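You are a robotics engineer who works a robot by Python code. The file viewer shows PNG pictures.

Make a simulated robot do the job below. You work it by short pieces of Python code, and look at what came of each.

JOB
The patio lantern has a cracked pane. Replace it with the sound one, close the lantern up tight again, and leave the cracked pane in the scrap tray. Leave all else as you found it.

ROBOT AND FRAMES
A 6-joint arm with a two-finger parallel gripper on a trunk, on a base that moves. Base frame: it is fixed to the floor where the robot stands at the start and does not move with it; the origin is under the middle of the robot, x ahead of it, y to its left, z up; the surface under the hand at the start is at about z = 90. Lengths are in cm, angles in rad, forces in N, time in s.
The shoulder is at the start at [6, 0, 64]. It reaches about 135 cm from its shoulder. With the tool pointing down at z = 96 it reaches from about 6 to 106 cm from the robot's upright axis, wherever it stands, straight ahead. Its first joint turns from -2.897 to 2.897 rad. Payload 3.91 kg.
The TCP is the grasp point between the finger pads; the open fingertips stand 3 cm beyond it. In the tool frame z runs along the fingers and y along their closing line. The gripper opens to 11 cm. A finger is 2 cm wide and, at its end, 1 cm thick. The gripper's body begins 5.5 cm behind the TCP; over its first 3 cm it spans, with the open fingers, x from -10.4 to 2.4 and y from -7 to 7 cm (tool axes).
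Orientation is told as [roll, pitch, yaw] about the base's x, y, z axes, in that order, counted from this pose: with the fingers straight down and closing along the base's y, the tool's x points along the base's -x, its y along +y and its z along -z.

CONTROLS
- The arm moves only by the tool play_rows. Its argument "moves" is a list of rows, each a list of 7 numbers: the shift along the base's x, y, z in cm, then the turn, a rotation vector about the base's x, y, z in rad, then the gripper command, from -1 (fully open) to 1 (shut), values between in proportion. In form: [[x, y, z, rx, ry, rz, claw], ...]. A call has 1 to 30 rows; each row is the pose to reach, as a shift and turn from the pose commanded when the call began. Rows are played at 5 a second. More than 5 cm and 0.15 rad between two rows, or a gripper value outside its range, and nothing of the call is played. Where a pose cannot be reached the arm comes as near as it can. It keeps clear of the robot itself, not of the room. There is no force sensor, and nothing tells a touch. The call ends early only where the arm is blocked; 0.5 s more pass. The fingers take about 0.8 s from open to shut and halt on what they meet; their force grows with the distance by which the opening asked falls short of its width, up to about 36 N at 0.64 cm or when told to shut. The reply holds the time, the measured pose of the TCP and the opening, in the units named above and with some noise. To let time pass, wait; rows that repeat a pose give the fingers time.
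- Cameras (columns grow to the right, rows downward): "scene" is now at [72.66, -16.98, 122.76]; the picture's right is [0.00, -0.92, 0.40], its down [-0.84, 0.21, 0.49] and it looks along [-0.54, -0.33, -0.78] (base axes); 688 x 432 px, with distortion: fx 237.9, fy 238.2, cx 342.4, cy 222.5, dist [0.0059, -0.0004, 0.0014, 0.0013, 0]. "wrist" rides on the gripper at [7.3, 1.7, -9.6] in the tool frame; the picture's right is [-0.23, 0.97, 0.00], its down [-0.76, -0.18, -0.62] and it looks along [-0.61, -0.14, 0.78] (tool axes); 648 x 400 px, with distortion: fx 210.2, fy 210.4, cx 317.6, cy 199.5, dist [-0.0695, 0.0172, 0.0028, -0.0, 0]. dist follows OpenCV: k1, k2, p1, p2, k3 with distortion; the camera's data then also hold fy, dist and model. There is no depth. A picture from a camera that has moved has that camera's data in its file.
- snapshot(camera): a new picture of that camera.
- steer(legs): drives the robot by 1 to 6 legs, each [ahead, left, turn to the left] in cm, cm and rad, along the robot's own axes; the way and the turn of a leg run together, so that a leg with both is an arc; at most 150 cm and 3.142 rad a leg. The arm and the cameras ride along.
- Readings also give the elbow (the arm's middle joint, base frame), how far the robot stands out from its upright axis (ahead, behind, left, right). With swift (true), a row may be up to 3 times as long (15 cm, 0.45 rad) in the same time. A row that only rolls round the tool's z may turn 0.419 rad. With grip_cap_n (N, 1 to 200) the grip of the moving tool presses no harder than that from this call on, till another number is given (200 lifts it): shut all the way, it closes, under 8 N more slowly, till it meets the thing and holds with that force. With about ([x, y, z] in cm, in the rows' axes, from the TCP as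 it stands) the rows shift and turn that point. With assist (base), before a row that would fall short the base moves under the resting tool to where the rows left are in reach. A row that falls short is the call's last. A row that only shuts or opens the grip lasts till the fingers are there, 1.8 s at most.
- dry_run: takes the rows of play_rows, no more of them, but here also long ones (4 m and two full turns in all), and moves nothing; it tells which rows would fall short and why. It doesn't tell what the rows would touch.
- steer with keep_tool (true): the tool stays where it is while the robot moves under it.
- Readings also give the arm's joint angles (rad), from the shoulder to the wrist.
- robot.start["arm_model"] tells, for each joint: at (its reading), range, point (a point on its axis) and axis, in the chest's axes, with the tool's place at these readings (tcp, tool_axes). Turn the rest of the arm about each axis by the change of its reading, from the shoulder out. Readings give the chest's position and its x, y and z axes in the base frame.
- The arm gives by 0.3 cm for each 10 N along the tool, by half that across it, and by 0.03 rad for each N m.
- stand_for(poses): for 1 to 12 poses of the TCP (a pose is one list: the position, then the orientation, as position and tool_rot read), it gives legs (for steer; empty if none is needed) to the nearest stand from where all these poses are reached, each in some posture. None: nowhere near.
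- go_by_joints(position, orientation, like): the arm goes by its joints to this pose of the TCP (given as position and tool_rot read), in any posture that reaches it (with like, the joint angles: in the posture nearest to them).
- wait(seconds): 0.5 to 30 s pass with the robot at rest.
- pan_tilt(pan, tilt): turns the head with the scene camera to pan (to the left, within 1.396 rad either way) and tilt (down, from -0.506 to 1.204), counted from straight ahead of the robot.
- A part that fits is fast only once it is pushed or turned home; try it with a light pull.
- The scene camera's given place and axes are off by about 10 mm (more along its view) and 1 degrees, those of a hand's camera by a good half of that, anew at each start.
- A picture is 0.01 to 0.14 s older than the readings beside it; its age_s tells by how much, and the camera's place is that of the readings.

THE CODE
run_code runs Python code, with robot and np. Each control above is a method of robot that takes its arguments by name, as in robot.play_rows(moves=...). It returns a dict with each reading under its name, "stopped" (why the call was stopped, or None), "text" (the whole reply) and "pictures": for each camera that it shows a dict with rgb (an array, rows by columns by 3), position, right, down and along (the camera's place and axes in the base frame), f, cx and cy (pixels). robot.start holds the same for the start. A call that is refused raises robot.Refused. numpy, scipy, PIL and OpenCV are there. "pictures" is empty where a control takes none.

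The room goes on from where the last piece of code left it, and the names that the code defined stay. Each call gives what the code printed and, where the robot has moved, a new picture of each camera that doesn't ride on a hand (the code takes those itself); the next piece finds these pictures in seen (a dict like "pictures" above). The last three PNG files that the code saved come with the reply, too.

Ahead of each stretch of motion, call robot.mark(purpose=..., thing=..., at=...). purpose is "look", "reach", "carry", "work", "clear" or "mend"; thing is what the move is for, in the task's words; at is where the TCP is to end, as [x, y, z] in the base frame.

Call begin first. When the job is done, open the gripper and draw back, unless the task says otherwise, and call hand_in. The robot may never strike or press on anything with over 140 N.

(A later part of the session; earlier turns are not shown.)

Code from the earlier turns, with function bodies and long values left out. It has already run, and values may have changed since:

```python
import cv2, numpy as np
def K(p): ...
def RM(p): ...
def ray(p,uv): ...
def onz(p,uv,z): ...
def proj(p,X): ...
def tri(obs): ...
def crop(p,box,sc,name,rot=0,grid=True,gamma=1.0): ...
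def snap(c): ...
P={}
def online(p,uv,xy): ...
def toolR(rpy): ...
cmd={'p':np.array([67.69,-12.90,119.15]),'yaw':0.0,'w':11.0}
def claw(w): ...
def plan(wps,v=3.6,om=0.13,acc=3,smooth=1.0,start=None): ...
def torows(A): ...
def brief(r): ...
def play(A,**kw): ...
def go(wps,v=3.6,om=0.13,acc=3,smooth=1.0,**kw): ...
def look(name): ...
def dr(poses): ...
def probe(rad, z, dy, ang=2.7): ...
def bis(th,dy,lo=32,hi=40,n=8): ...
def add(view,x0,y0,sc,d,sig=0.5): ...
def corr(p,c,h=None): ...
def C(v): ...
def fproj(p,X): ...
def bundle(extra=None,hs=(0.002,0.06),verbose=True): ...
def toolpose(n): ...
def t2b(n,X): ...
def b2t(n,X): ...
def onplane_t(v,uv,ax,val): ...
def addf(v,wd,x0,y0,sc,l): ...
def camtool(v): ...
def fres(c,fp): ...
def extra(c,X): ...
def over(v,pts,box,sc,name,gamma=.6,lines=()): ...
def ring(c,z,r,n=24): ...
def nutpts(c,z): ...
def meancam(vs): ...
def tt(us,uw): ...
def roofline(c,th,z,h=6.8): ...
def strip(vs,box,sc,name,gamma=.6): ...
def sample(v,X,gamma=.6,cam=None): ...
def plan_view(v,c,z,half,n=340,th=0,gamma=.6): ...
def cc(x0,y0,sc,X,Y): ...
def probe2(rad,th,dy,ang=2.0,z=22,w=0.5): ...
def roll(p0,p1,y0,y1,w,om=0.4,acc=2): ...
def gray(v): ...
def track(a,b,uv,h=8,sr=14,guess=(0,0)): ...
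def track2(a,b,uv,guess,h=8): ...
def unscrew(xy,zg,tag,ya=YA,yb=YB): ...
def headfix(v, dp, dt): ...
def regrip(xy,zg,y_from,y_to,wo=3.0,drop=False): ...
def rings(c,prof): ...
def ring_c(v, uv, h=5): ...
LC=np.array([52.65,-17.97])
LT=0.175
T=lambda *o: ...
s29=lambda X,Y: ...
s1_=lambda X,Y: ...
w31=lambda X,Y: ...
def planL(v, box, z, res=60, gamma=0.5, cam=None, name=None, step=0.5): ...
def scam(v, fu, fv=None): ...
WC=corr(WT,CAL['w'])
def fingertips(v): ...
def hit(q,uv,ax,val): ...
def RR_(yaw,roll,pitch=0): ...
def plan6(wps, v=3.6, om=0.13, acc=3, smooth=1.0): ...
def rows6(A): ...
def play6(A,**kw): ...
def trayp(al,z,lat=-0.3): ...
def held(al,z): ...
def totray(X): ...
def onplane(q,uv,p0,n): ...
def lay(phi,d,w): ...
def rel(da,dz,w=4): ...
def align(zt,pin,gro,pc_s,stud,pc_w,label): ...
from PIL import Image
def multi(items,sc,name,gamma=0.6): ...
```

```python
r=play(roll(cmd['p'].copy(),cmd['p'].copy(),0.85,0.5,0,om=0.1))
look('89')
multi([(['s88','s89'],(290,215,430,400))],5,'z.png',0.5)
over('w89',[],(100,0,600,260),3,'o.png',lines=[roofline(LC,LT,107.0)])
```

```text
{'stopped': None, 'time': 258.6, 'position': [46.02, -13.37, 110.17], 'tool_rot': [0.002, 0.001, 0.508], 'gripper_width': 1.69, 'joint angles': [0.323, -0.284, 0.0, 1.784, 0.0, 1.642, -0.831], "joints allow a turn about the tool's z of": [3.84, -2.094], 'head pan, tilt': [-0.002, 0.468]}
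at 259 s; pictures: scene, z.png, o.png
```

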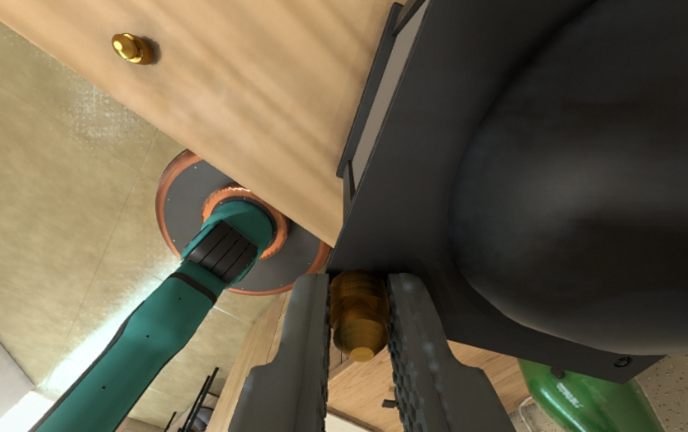

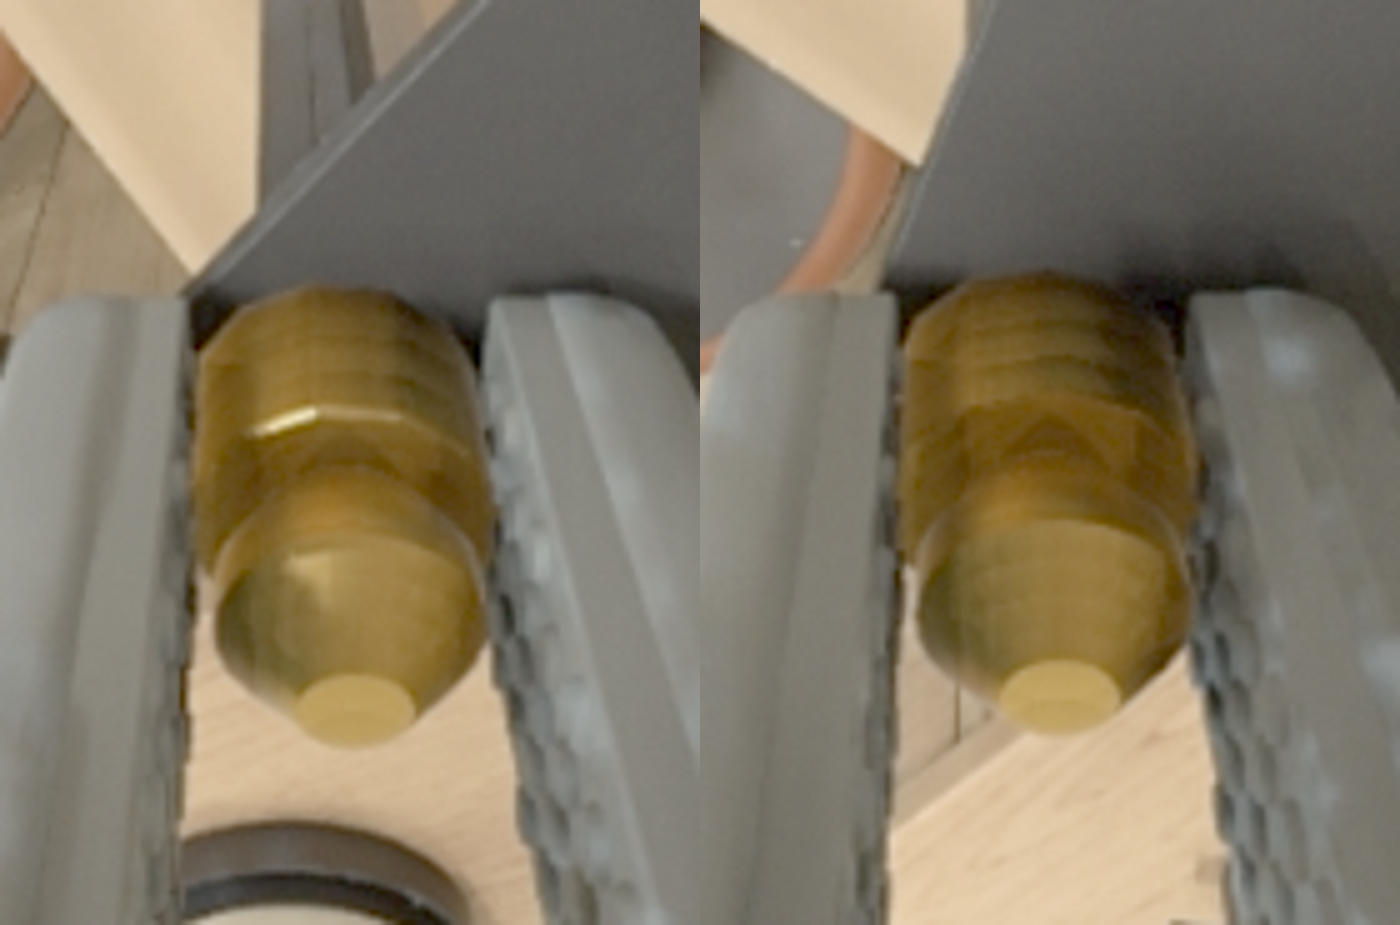

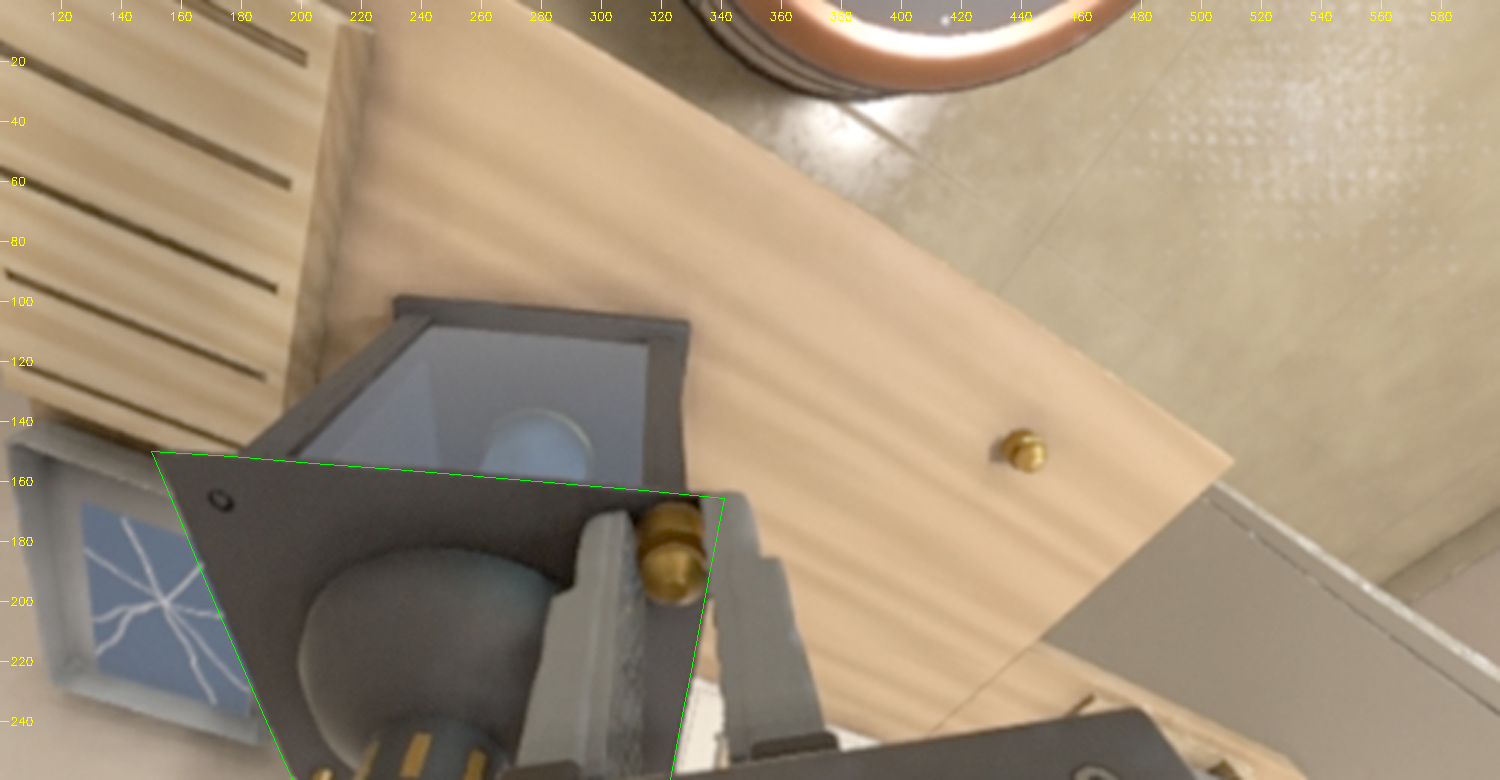

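```python
print('poster foot',[np.round(onz(C('s85'),u,90),1) for u in [(530,215),(640,2)]],[np.round(onz(C('s70'),u,90),1) for u in [(455,275),(686,196)]])
print('nut2',onz(C('s69'),(120,194),92.2),onz(C('s68'),(229.5,146),92.2))
print(tri([(C('s69'),(120,194)),(C('s68'),(229.5,146))]))
print('poster top',tri([(C('s74'),(412,255)),(C('s73'),(378,396))]))
Image.fromarray(np.hstack([P['s73']['rgb'],P['s74']['rgb']])).save('z.png')
```

```text
poster foot [array([ 66. , -11.9,  90. ]), array([62.1,  4.8, 90. ])] [array([ 66.2, -10.9,  90. ]), array([70.9, 13.5, 90. ])]
nut2 [46.189  5.557 92.2  ] [46.187  5.571 92.2  ]
(array([46.178,  5.57 , 92.186]), [0.01, 0.01])
poster top (array([ 11.715, -16.93 , 121.508]), [0.07, 0.07])
at 259 s; pictures: z.png
```

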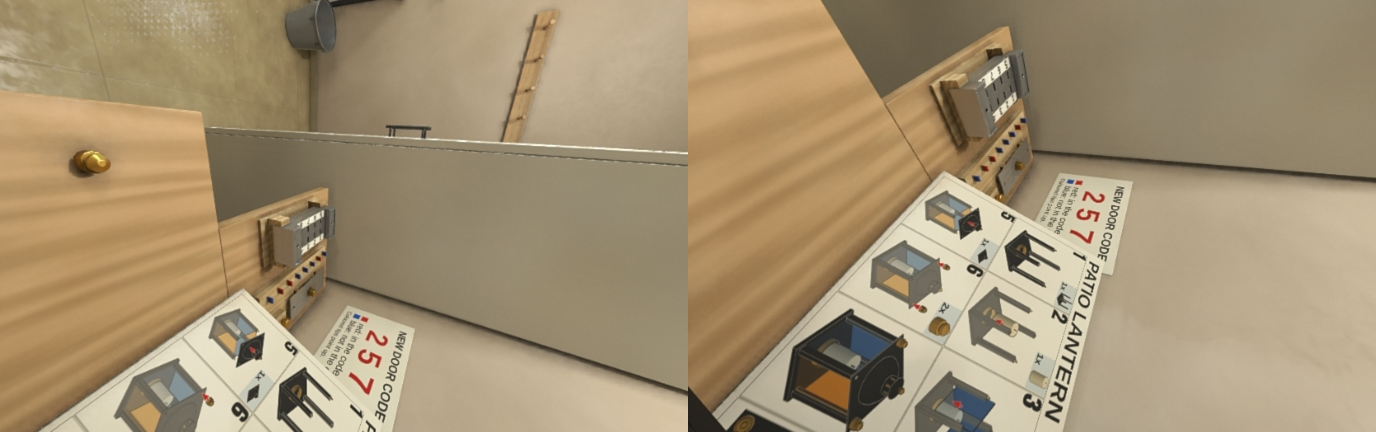

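```python
robot.mark(purpose="clear",thing="first roof nut",at=[46.25,-13.35,113.3])
r=play([[*cmd['p'],0.5,3.4]])
robot.mark(purpose="reach",thing="second roof nut",at=[46.2,5.55,93.1])
n2=np.array([46.25,5.55])
A=plan([[46.25,-13.35,113.6,0.5,3.4],[46.25,-7,113.2,0.58,3.4],[*n2,103,0.724,3.4],[*n2,96.0,0.724,3.3]],v=3.6,acc=3)
B=plan([[46.25,-13.35,113.6,0.5,3.4],[46.25,-7,113.2,0.58,3.4],[*n2,103,0.724,3.4],[*n2,93.1,0.724,3.1]],v=3.3,acc=4)
print(np.round(B,2))
r=play(B)
look('90')
multi([(['s90'],(290,215,430,400)),(['w90'],(270,130,380,220))],5,'z.png',0.7)
```

```text
{'stopped': None, 'time': 259.2, 'position': [45.96, -13.2, 110.22], 'tool_rot': [0.0, 0.003, 0.498], 'gripper_width': 3.39, 'joint angles': [0.321, -0.286, 0.0, 1.784, 0.0, 1.642, -0.82], "joints allow a turn about the tool's z of": [3.84, -2.094], 'head pan, tilt': [-0.002, 0.468]}
[[ 46.25 -13.35 110.82   0.5    3.4 ]
 [ 46.25 -13.31 112.41   0.5    3.4 ]
 [ 46.25 -12.02 113.5    0.52   3.4 ]
 [ 46.25  -8.77 113.31   0.56   3.4 ]
 [ 46.25  -5.83 112.25   0.59   3.4 ]
 [ 46.25  -3.29 110.19   0.62   3.4 ]
 [ 46.25  -0.75 108.12   0.65   3.4 ]
 [ 46.25   1.79 106.05   0.68   3.4 ]
 [ 46.25   4.33 103.99   0.71   3.4 ]
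 [ 46.25   5.55 101.29   0.72   3.35]
 [ 46.25   5.55  98.01   0.72   3.25]
 [ 46.25   5.55  95.56   0.72   3.17]
 [ 46.25   5.55  93.92   0.72   3.12]
 [ 46.25   5.55  93.1    0.72   3.1 ]]
{'stopped': None, 'time': 262.5, 'position': [46.13, 5.56, 93.31], 'tool_rot': [0.0, 0.002, 0.723], 'gripper_width': 3.18, 'joint angles': [-0.14, -0.314, 0.0, 2.114, 0.0, 1.34, -0.583], "joints allow a turn about the tool's z of": [3.491, -2.269], 'head pan, tilt': [-0.002, 0.468]}
at 262 s; pictures: scene, z.png
```

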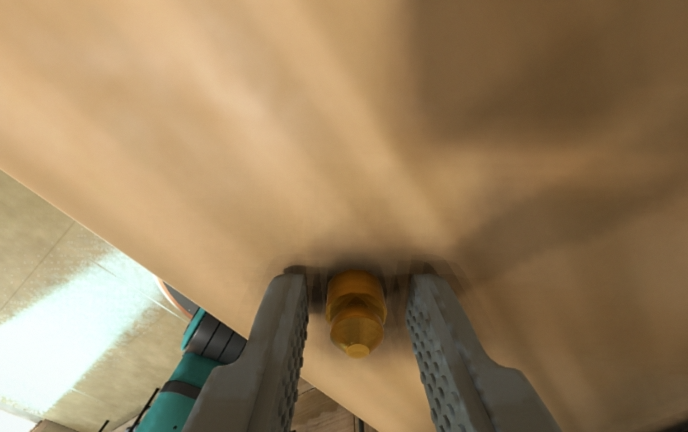

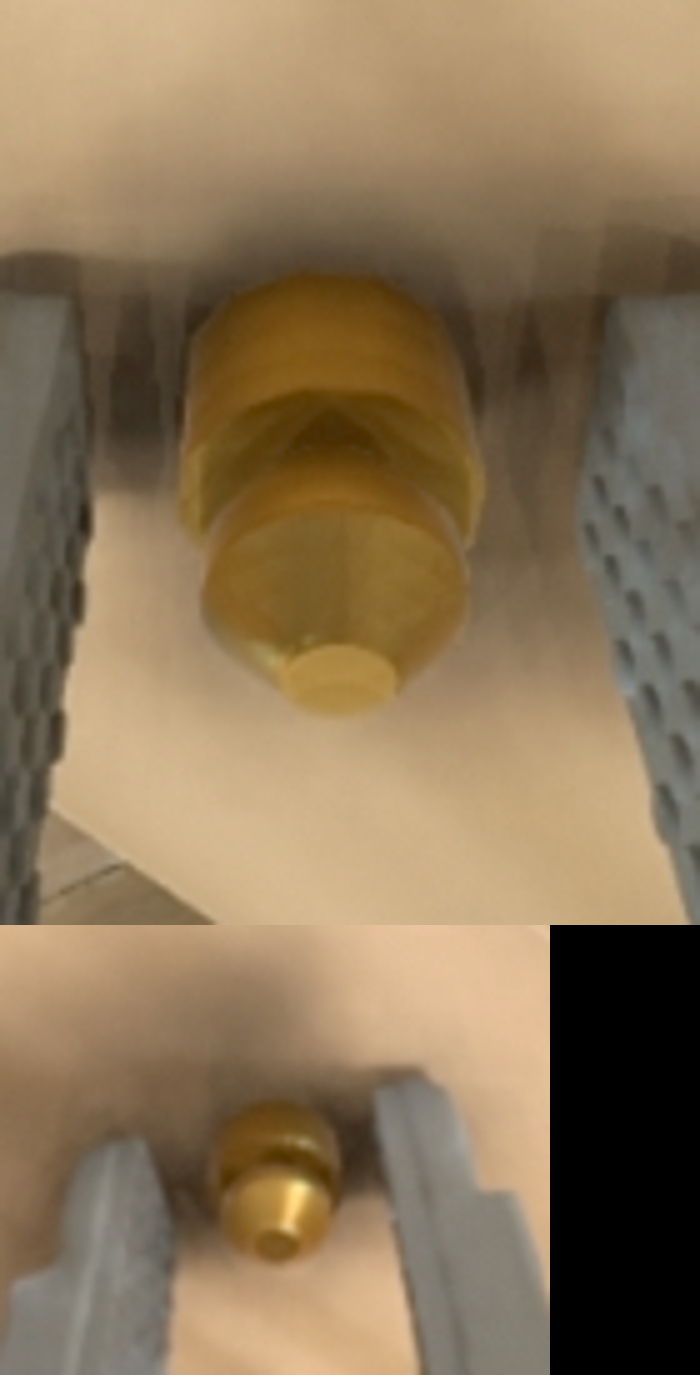

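```python
q=scam('s90',cc(290,215,5,(70+612)/2,0)[0],273.7)
print(tri([(q,cc(290,215,5,338,679)),(WC,cc(270,130,5,276,1245-925))]))
```

```text
(array([-0.002,  0.057,  1.131]), [0.03, 0.03])
at 262 s; pictures: none, as the robot has not moved
```

```python
r=play([[*cmd['p'],0.724,0]])
assert 1.5<r['gripper_width']<1.9
rx=np.array([59.17,-22.40])
robot.mark(purpose="carry",thing="second roof nut to the rear stud",at=[59.17,-22.4,111.9])
A=plan([[*n2,99,0.78,0],[50,1.5,110.5,1.0,0],[58,-7,114.5,1.3,0],[60.3,-16.5,114.5,1.55,0],[*rx,113.6,1.72,0],[*rx,111.9,1.75,0]],v=3.6,om=0.13)
print(np.round(A,2))
r=play(A)
look('91')
multi([(['s91'],(290,215,430,400)),(['w91'],(270,130,380,220))],5,'z.png',0.6)
Image.fromarray(P['w91']['rgb']).save('w.png')
```

```text
{'stopped': None, 'time': 263.3, 'position': [46.1, 5.53, 93.29], 'tool_rot': [0.0, 0.002, 0.723], 'gripper_width': 1.66, 'joint angles': [-0.138, -0.314, 0.0, 2.114, 0.0, 1.342, -0.585], "joints allow a turn about the tool's z of": [3.491, -2.269], 'head pan, tilt': [-0.002, 0.468]}
[[ 46.25   5.55  94.26   0.73   0.  ]
 [ 46.25   5.55  96.57   0.76   0.  ]
 [ 46.58   5.19  99.92   0.8    0.  ]
 [ 47.57   4.12 103.06   0.86   0.  ]
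 [ 48.59   3.02 106.18   0.92   0.  ]
 [ 49.62   1.91 109.29   0.98   0.  ]
 [ 51.39   0.02 111.2    1.05   0.  ]
 [ 53.64  -2.37 112.32   1.14   0.  ]
 [ 55.89  -4.76 113.44   1.22   0.  ]
 [ 57.9   -7.31 114.38   1.31   0.  ]
 [ 58.87 -10.58 114.5    1.39   0.  ]
 [ 59.68 -13.95 114.5    1.48   0.  ]
 [ 60.09 -17.32 114.36   1.57   0.  ]
 [ 59.5  -20.68 113.86   1.67   0.  ]
 [ 59.21 -22.18 112.86   1.73   0.  ]
 [ 59.17 -22.4  111.9    1.75   0.  ]]
{'stopped': None, 'time': 267.1, 'position': [58.97, -22.49, 111.88], 'tool_rot': [0.001, -0.004, 1.751], 'gripper_width': 1.66, 'joint angles': [0.403, -0.026, 0.0, 1.51, 0.003, 1.656, -2.152], "joints allow a turn about the tool's z of": [5.061, -0.698], 'head pan, tilt': [-0.002, 0.468]}
at 267 s; pictures: scene, z.png, w.png
```

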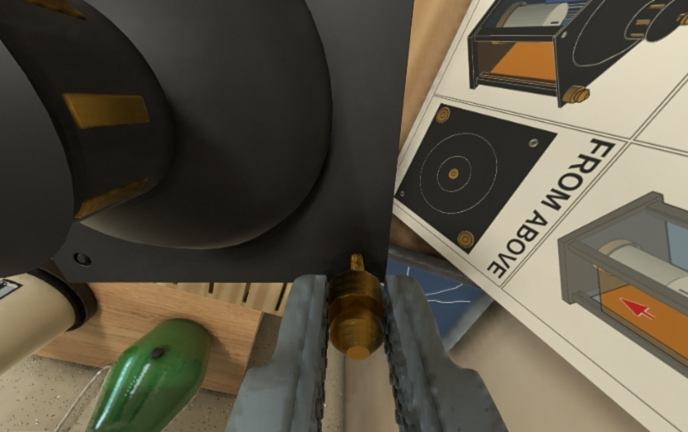

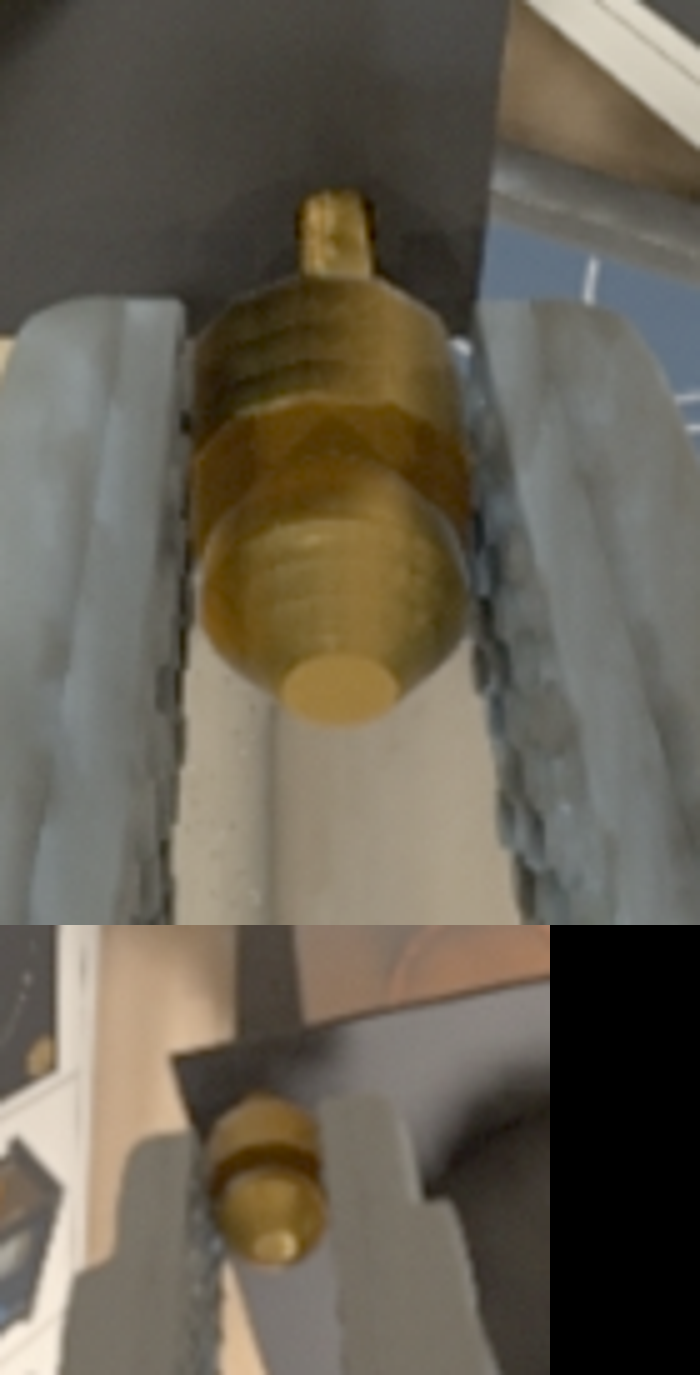

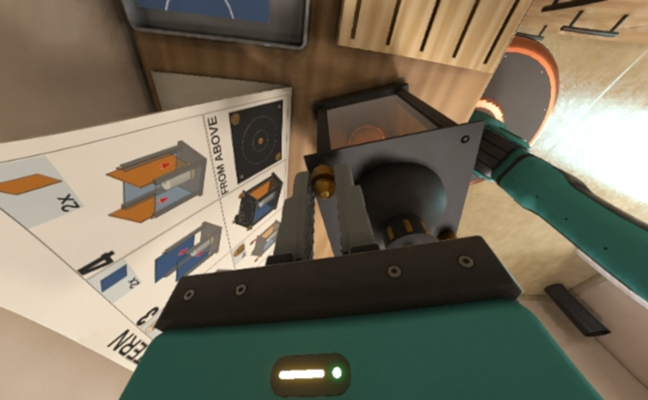

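```python
multi([(['w91'],(296,145,350,205))],14,'z2.png',0.7)
q=scam('s91',cc(290,215,5,(183+476)/2,0)[0],274.2)
print(toolpose('91')[0])
for z in (4.8,4.9,5.0,5.1):
    print(z,hit(q,cc(290,215,5,335,189),2,z),hit(WC,(321.6,162.6),2,z),hit(WC,cc(270,130,5,170,1055-925),2,z),hit(q,(384.5,282),2,z))
print('nut top',tri([(q,cc(290,215,5,339,690)),(WC,cc(270,130,5,272,1245-925))]))
print('nut bottom near edge',hit(q,cc(290,215,5,331,276),2,3.3))
multi([(['s91'],(350,245,410,295))],14,'z.png',0.7)
```

```text
[ 59.05  -22.246 112.042]
4.8 [-0.582 -0.13   4.8  ] [ 0.347 -0.072  4.8  ] [ 1.282 -1.309  4.8  ] [ 0.886 -1.321  4.8  ]
4.9 [-0.514 -0.136  4.9  ] [ 0.293 -0.083  4.9  ] [ 1.234 -1.329  4.9  ] [ 0.972 -1.343  4.9  ]
5.0 [-0.446 -0.142  5.   ] [ 0.24  -0.094  5.   ] [ 1.187 -1.348  5.   ] [ 1.059 -1.365  5.   ]
5.1 [-0.379 -0.149  5.1  ] [ 0.186 -0.106  5.1  ] [ 1.14  -1.368  5.1  ] [ 1.146 -1.386  5.1  ]
nut top (array([ 0.027, -0.002,  1.108]), [0.02, 0.02])
nut bottom near edge [-0.923 -0.024  3.3  ]
at 267 s; pictures: z2.png, z.png
```

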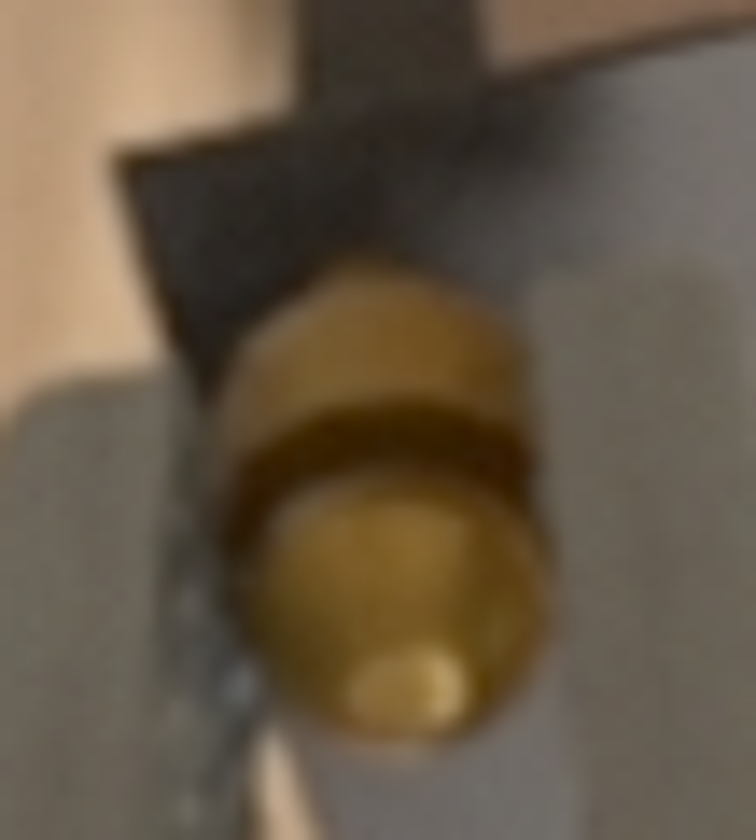

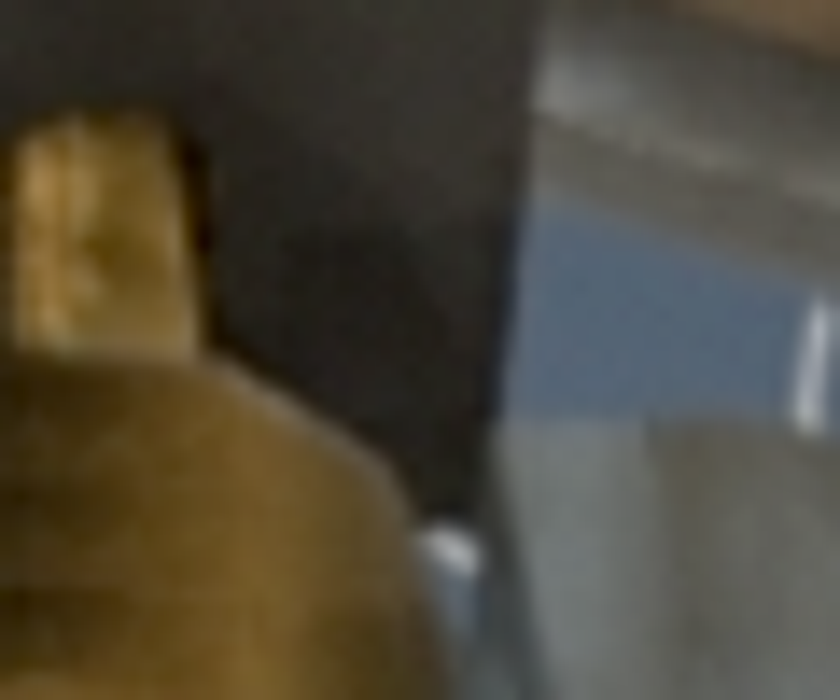

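```python
rx=np.array([59.25,-22.30])
robot.mark(purpose="work",thing="screw the second roof nut onto the rear stud",at=[59.25,-22.3,110.3])
A=plan([[*rx,111.5,1.75,0],[*rx,110.3,1.75,0]],v=0.35,acc=2)
r=play(A)
look('92')
multi([(['s92','s91'],(290,215,430,400)),(['w92','w91'],(260,130,400,220))],4,'z.png',0.6)
print(toolpose('92')[0])
```

```text
{'stopped': None, 'time': 268.6, 'position': [59.13, -22.41, 110.59], 'tool_rot': [-0.001, -0.002, 1.751], 'gripper_width': 1.66, 'joint angles': [0.401, -0.028, 0.0, 1.538, 0.003, 1.63, -2.15], "joints allow a turn about the tool's z of": [5.061, -0.873], 'head pan, tilt': [-0.002, 0.468]}
[ 58.996 -22.229 110.71 ]
at 269 s; pictures: scene, z.png
```

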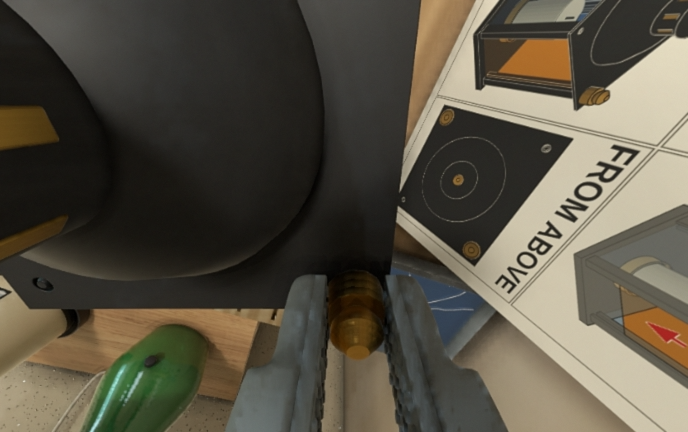

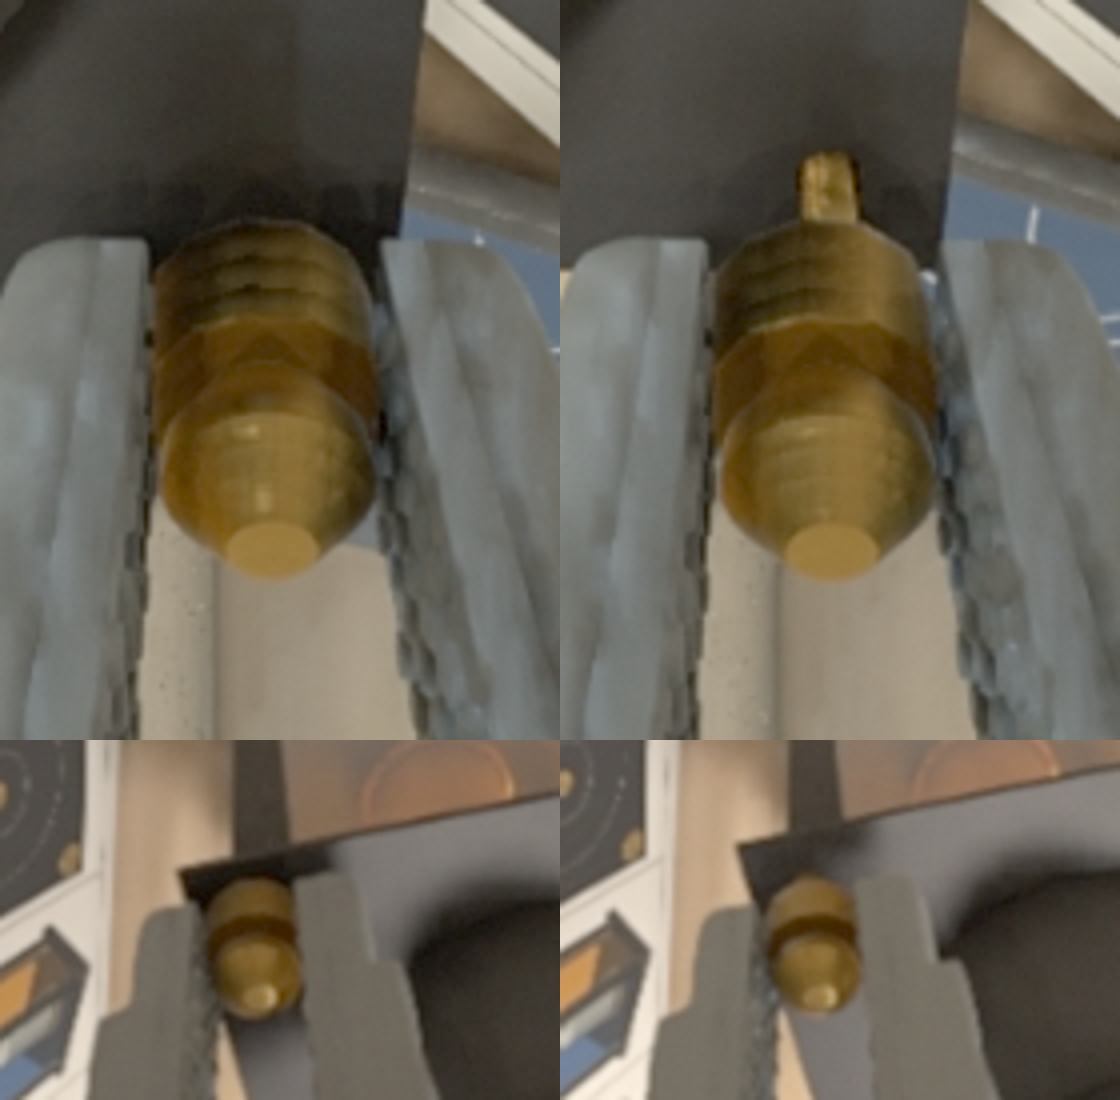

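```python
q=scam('s92',cc(290,215,4,(146+382)/2,0)[0],274.2)
for z in (3.6,3.7,3.8): print(z,hit(WC,(304.5,162.4),2,z),hit(q,(200,308.5),2,z),hit(q,(391,260),2,z))
r=robot.pan_tilt(pan=-1.15,tilt=0.47);brief(r)
rx=np.array([59.22,-22.33])
r=play(roll(cmd['p'].copy(),np.array([*rx,110.22]),1.75,-3.28,0))
look('93')
print(toolpose('93')[0])
over('w93',[],(100,0,600,260),3,'o.png',lines=[roofline(LC,LT,107.0)])
```

```text
3.6 [ 1.294 -1.154  3.6  ] [1.123 5.766 3.6  ] [-1.09 -1.2   3.6 ]
3.7 [ 1.243 -1.174  3.7  ] [1.23  5.849 3.7  ] [-1.018 -1.224  3.7  ]
3.8 [ 1.192 -1.194  3.8  ] [1.336 5.933 3.8  ] [-0.945 -1.248  3.8  ]
{'stopped': None, 'time': 270.4, 'position': [59.13, -22.41, 110.59], 'tool_rot': [0.001, -0.002, 1.751], 'gripper_width': 1.66, 'joint angles': [0.401, -0.028, 0.0, 1.538, 0.003, 1.63, -2.15], 'head pan, tilt': [-1.15, 0.468]}
{'stopped': None, 'time': 273.7, 'position': [59.0, -22.53, 110.57], 'tool_rot': [-0.001, 0.001, 3.004], 'gripper_width': 1.66, 'joint angles': [0.4, -0.028, 0.0, 1.539, 0.0, 1.628, 2.88], "joints allow a turn about the tool's z of": [0.0, -5.76], 'head pan, tilt': [-1.15, 0.468]}
[ 58.966 -22.312 110.582]
at 274 s; pictures: scene, o.png
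```

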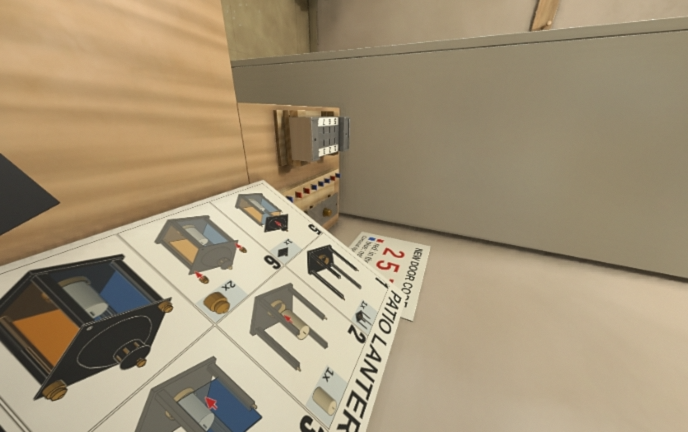

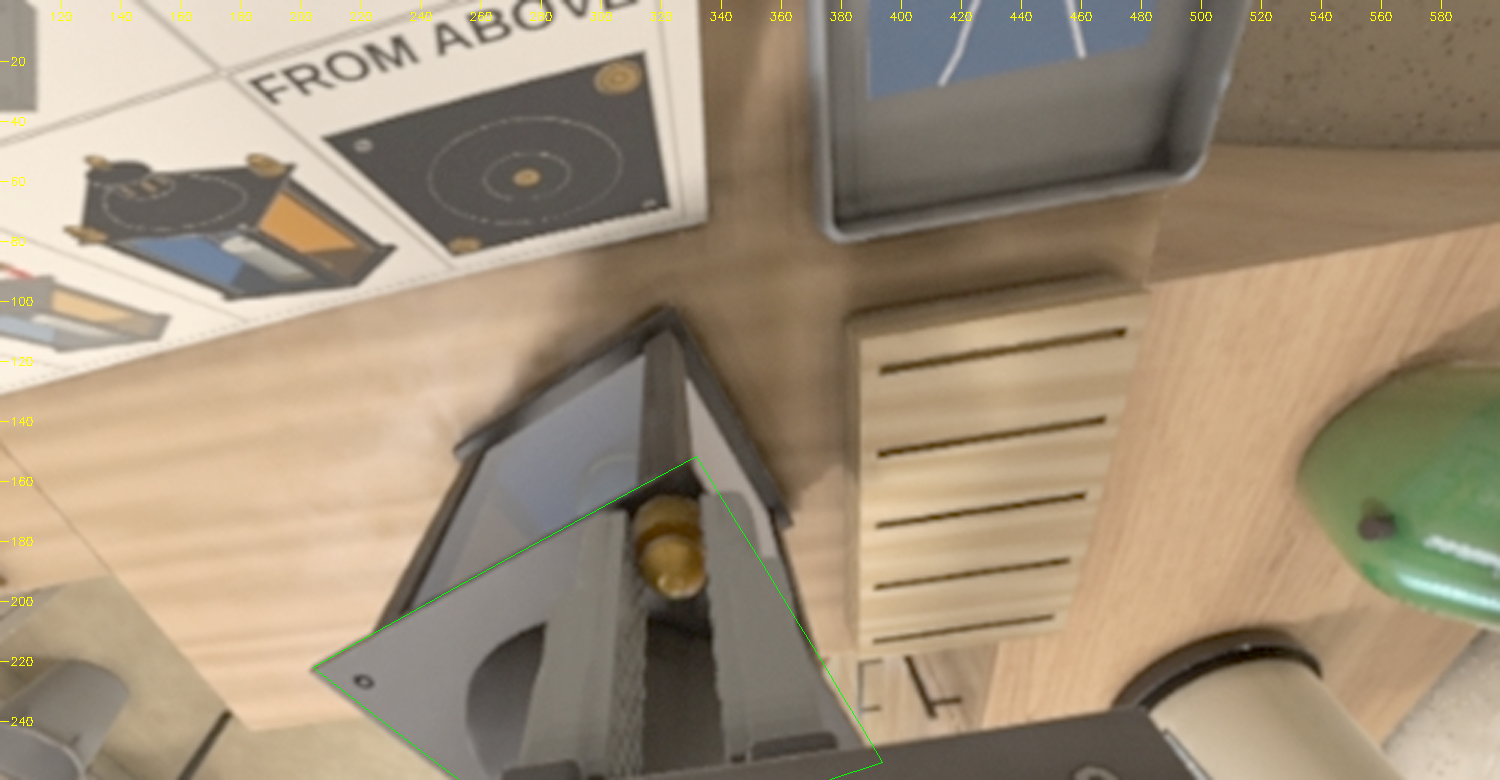

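```python
A=regrip(rx,110.22,-3.28,2.48)
r=play(A[:-1])
look('94')
multi([(['w92','w93','w94'],(270,130,380,220))],5,'z.png',0.6)
print(toolpose('94')[0])
```

```text
{'stopped': None, 'time': 278.5, 'position': [59.06, -22.44, 110.35], 'tool_rot': [-0.005, 0.001, 2.482], 'gripper_width': 2.95, 'joint angles': [0.401, -0.031, 0.0, 1.546, 0.003, 1.623, -2.882], "joints allow a turn about the tool's z of": [5.76, 0.0], 'head pan, tilt': [-1.15, 0.468]}
[ 58.961 -22.278 110.289]
at 279 s; pictures: scene, z.png
```

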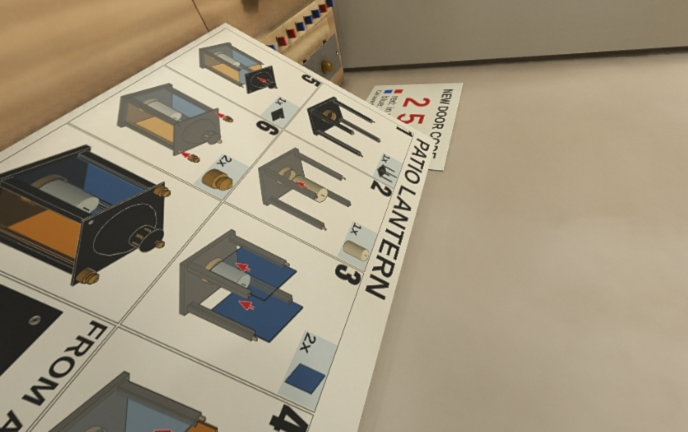

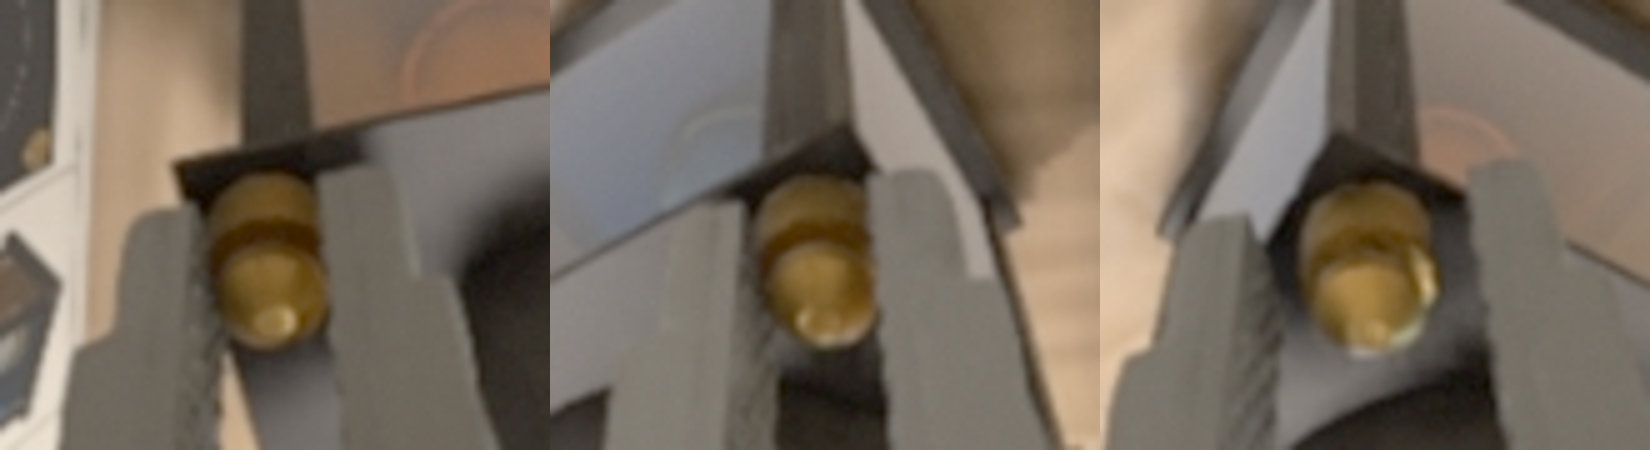

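```python
p0=np.array([*rx,110.22]);p1=np.array([*rx,110.05])
r=play([[*p0,2.48,0]]+roll(p0,p1,2.48,-3.28,0))
look('95')
r=play(regrip(rx,110.15,-3.28,2.48))
r=play(roll(cmd['p'].copy(),np.array([*rx,110.0]),2.48,-3.28,0))
look('96')
t=track('w95','w96',(221,226));print(t)
assert np.hypot(t[0][0]-221,t[0][1]-226)<4
r=play(regrip(rx,110.1,-3.28,2.48))
r=play(roll(cmd['p'].copy(),np.array([*rx,109.97]),2.48,-3.28,0))
look('97')
multi([(['w93','w95','w96','w97'],(200,90,420,260))],2,'z.png',0.6)
multi([(['w93','w95','w96','w97'],(295,140,355,210))],7,'z2.png',0.6)
for n in ('95','96','97'):print(toolpose(n)[0])
```

```text
{'stopped': None, 'time': 282.7, 'position': [59.13, -22.44, 110.22], 'tool_rot': [0.004, -0.004, 2.998], 'gripper_width': 1.69, 'joint angles': [0.398, -0.03, 0.0, 1.546, -0.003, 1.623, 2.887], "joints allow a turn about the tool's z of": [0.0, -5.76], 'head pan, tilt': [-1.15, 0.468]}
{'stopped': None, 'time': 287.3, 'position': [59.0, -22.34, 110.25], 'tool_rot': [0.0, 0.001, 2.481], 'gripper_width': 1.8, 'joint angles': [0.398, -0.031, 0.0, 1.548, 0.0, 1.621, -2.878], "joints allow a turn about the tool's z of": [5.76, 0.0], 'head pan, tilt': [-1.15, 0.468]}
{'stopped': None, 'time': 291.1, 'position': [59.28, -22.23, 110.12], 'tool_rot': [0.002, 0.004, 3.004], 'gripper_width': 1.66, 'joint angles': [0.398, -0.031, 0.0, 1.55, 0.0, 1.614, 2.882], "joints allow a turn about the tool's z of": [0.0, -5.76], 'head pan, tilt': [-1.15, 0.468]}
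(array([221.5  , 227.375]), 0.984990656375885)
{'stopped': None, 'time': 296.1, 'position': [58.99, -22.3, 110.07], 'tool_rot': [-0.003, 0.002, 2.477], 'gripper_width': 1.75, 'joint angles': [0.4, -0.033, 0.0, 1.55, 0.003, 1.618, -2.878], "joints allow a turn about the tool's z of": [5.76, 0.0], 'head pan, tilt': [-1.15, 0.468]}
{'stopped': None, 'time': 299.9, 'position': [59.17, -22.4, 110.12], 'tool_rot': [0.003, 0.0, 3.0], 'gripper_width': 1.66, 'joint angles': [0.398, -0.031, 0.0, 1.55, -0.003, 1.618, 2.887], "joints allow a turn about the tool's z of": [0.0, -5.76], 'head pan, tilt': [-1.15, 0.468]}
[ 58.984 -22.221 110.134]
[ 59.086 -22.359 110.143]
[ 59.149 -22.288 110.142]
at 300 s; pictures: scene, z.png, z2.png
```

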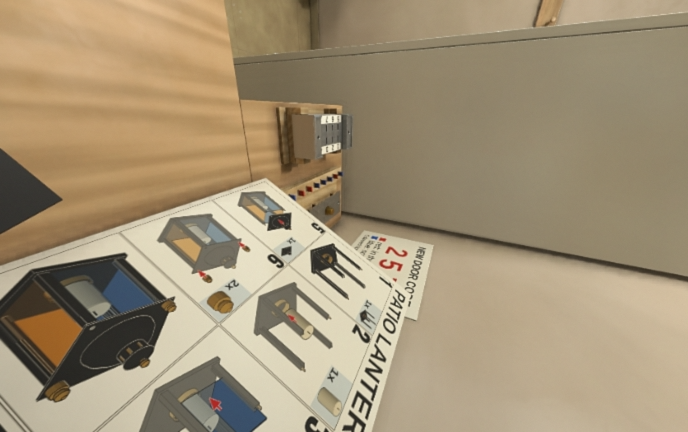

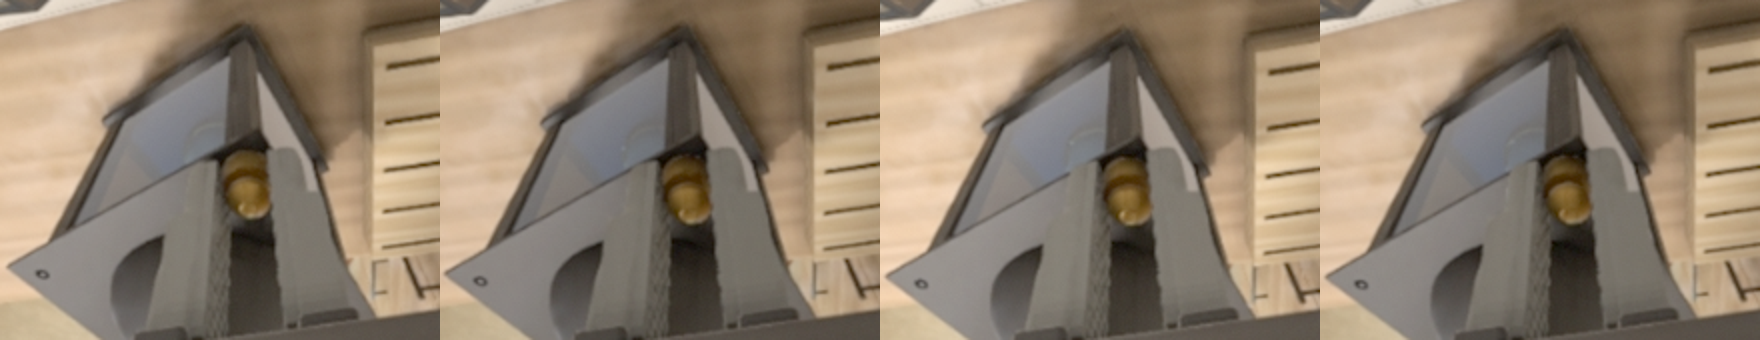

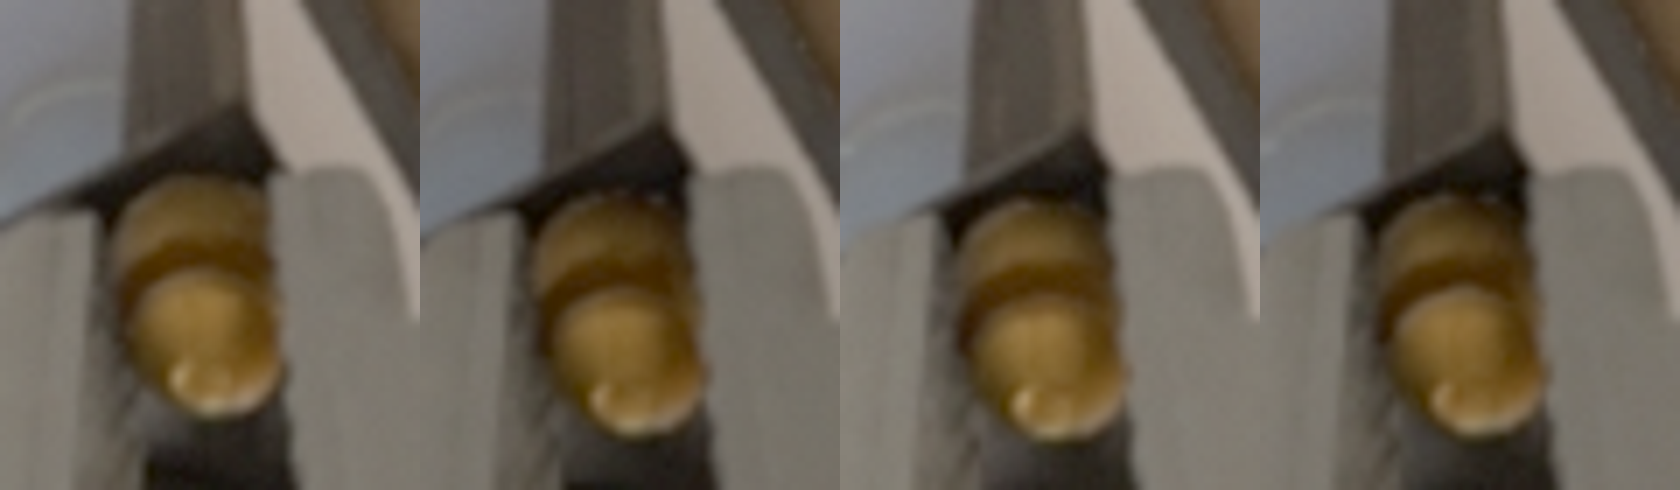

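```python
r=play(regrip(rx,110.08,-3.28,1.70))
r=robot.pan_tilt(pan=0,tilt=0.47);brief(r)
look('98')
r=play(roll(cmd['p'].copy(),np.array([*rx,109.97]),1.70,-1.9,0,om=0.33,acc=3))
look('99')
multi([(['s92','s98','s99'],(300,235,420,390))],5,'z.png',0.5)
over('w99',[],(100,0,600,260),3,'o.png',lines=[roofline(LC,LT,107.0)])
```

```text
{'stopped': None, 'time': 304.1, 'position': [59.08, -22.37, 110.17], 'tool_rot': [-0.004, 0.002, 1.704], 'gripper_width': 1.75, 'joint angles': [0.4, -0.031, 0.0, 1.548, 0.002, 1.618, -2.103], "joints allow a turn about the tool's z of": [5.061, -0.873], 'head pan, tilt': [-1.15, 0.468]}
{'stopped': None, 'time': 305.9, 'position': [59.08, -22.37, 110.17], 'tool_rot': [-0.004, 0.002, 1.704], 'gripper_width': 1.75, 'joint angles': [0.4, -0.031, 0.0, 1.548, 0.002, 1.618, -2.103], 'head pan, tilt': [-0.002, 0.468]}
{'stopped': None, 'time': 308.9, 'position': [59.23, -22.25, 110.16], 'tool_rot': [-0.001, 0.004, -1.902], 'gripper_width': 1.65, 'joint angles': [0.4, -0.03, 0.0, 1.548, 0.005, 1.621, 1.503], "joints allow a turn about the tool's z of": [1.396, -4.363], 'head pan, tilt': [-0.002, 0.468]}
at 309 s; pictures: scene, z.png, o.png
```

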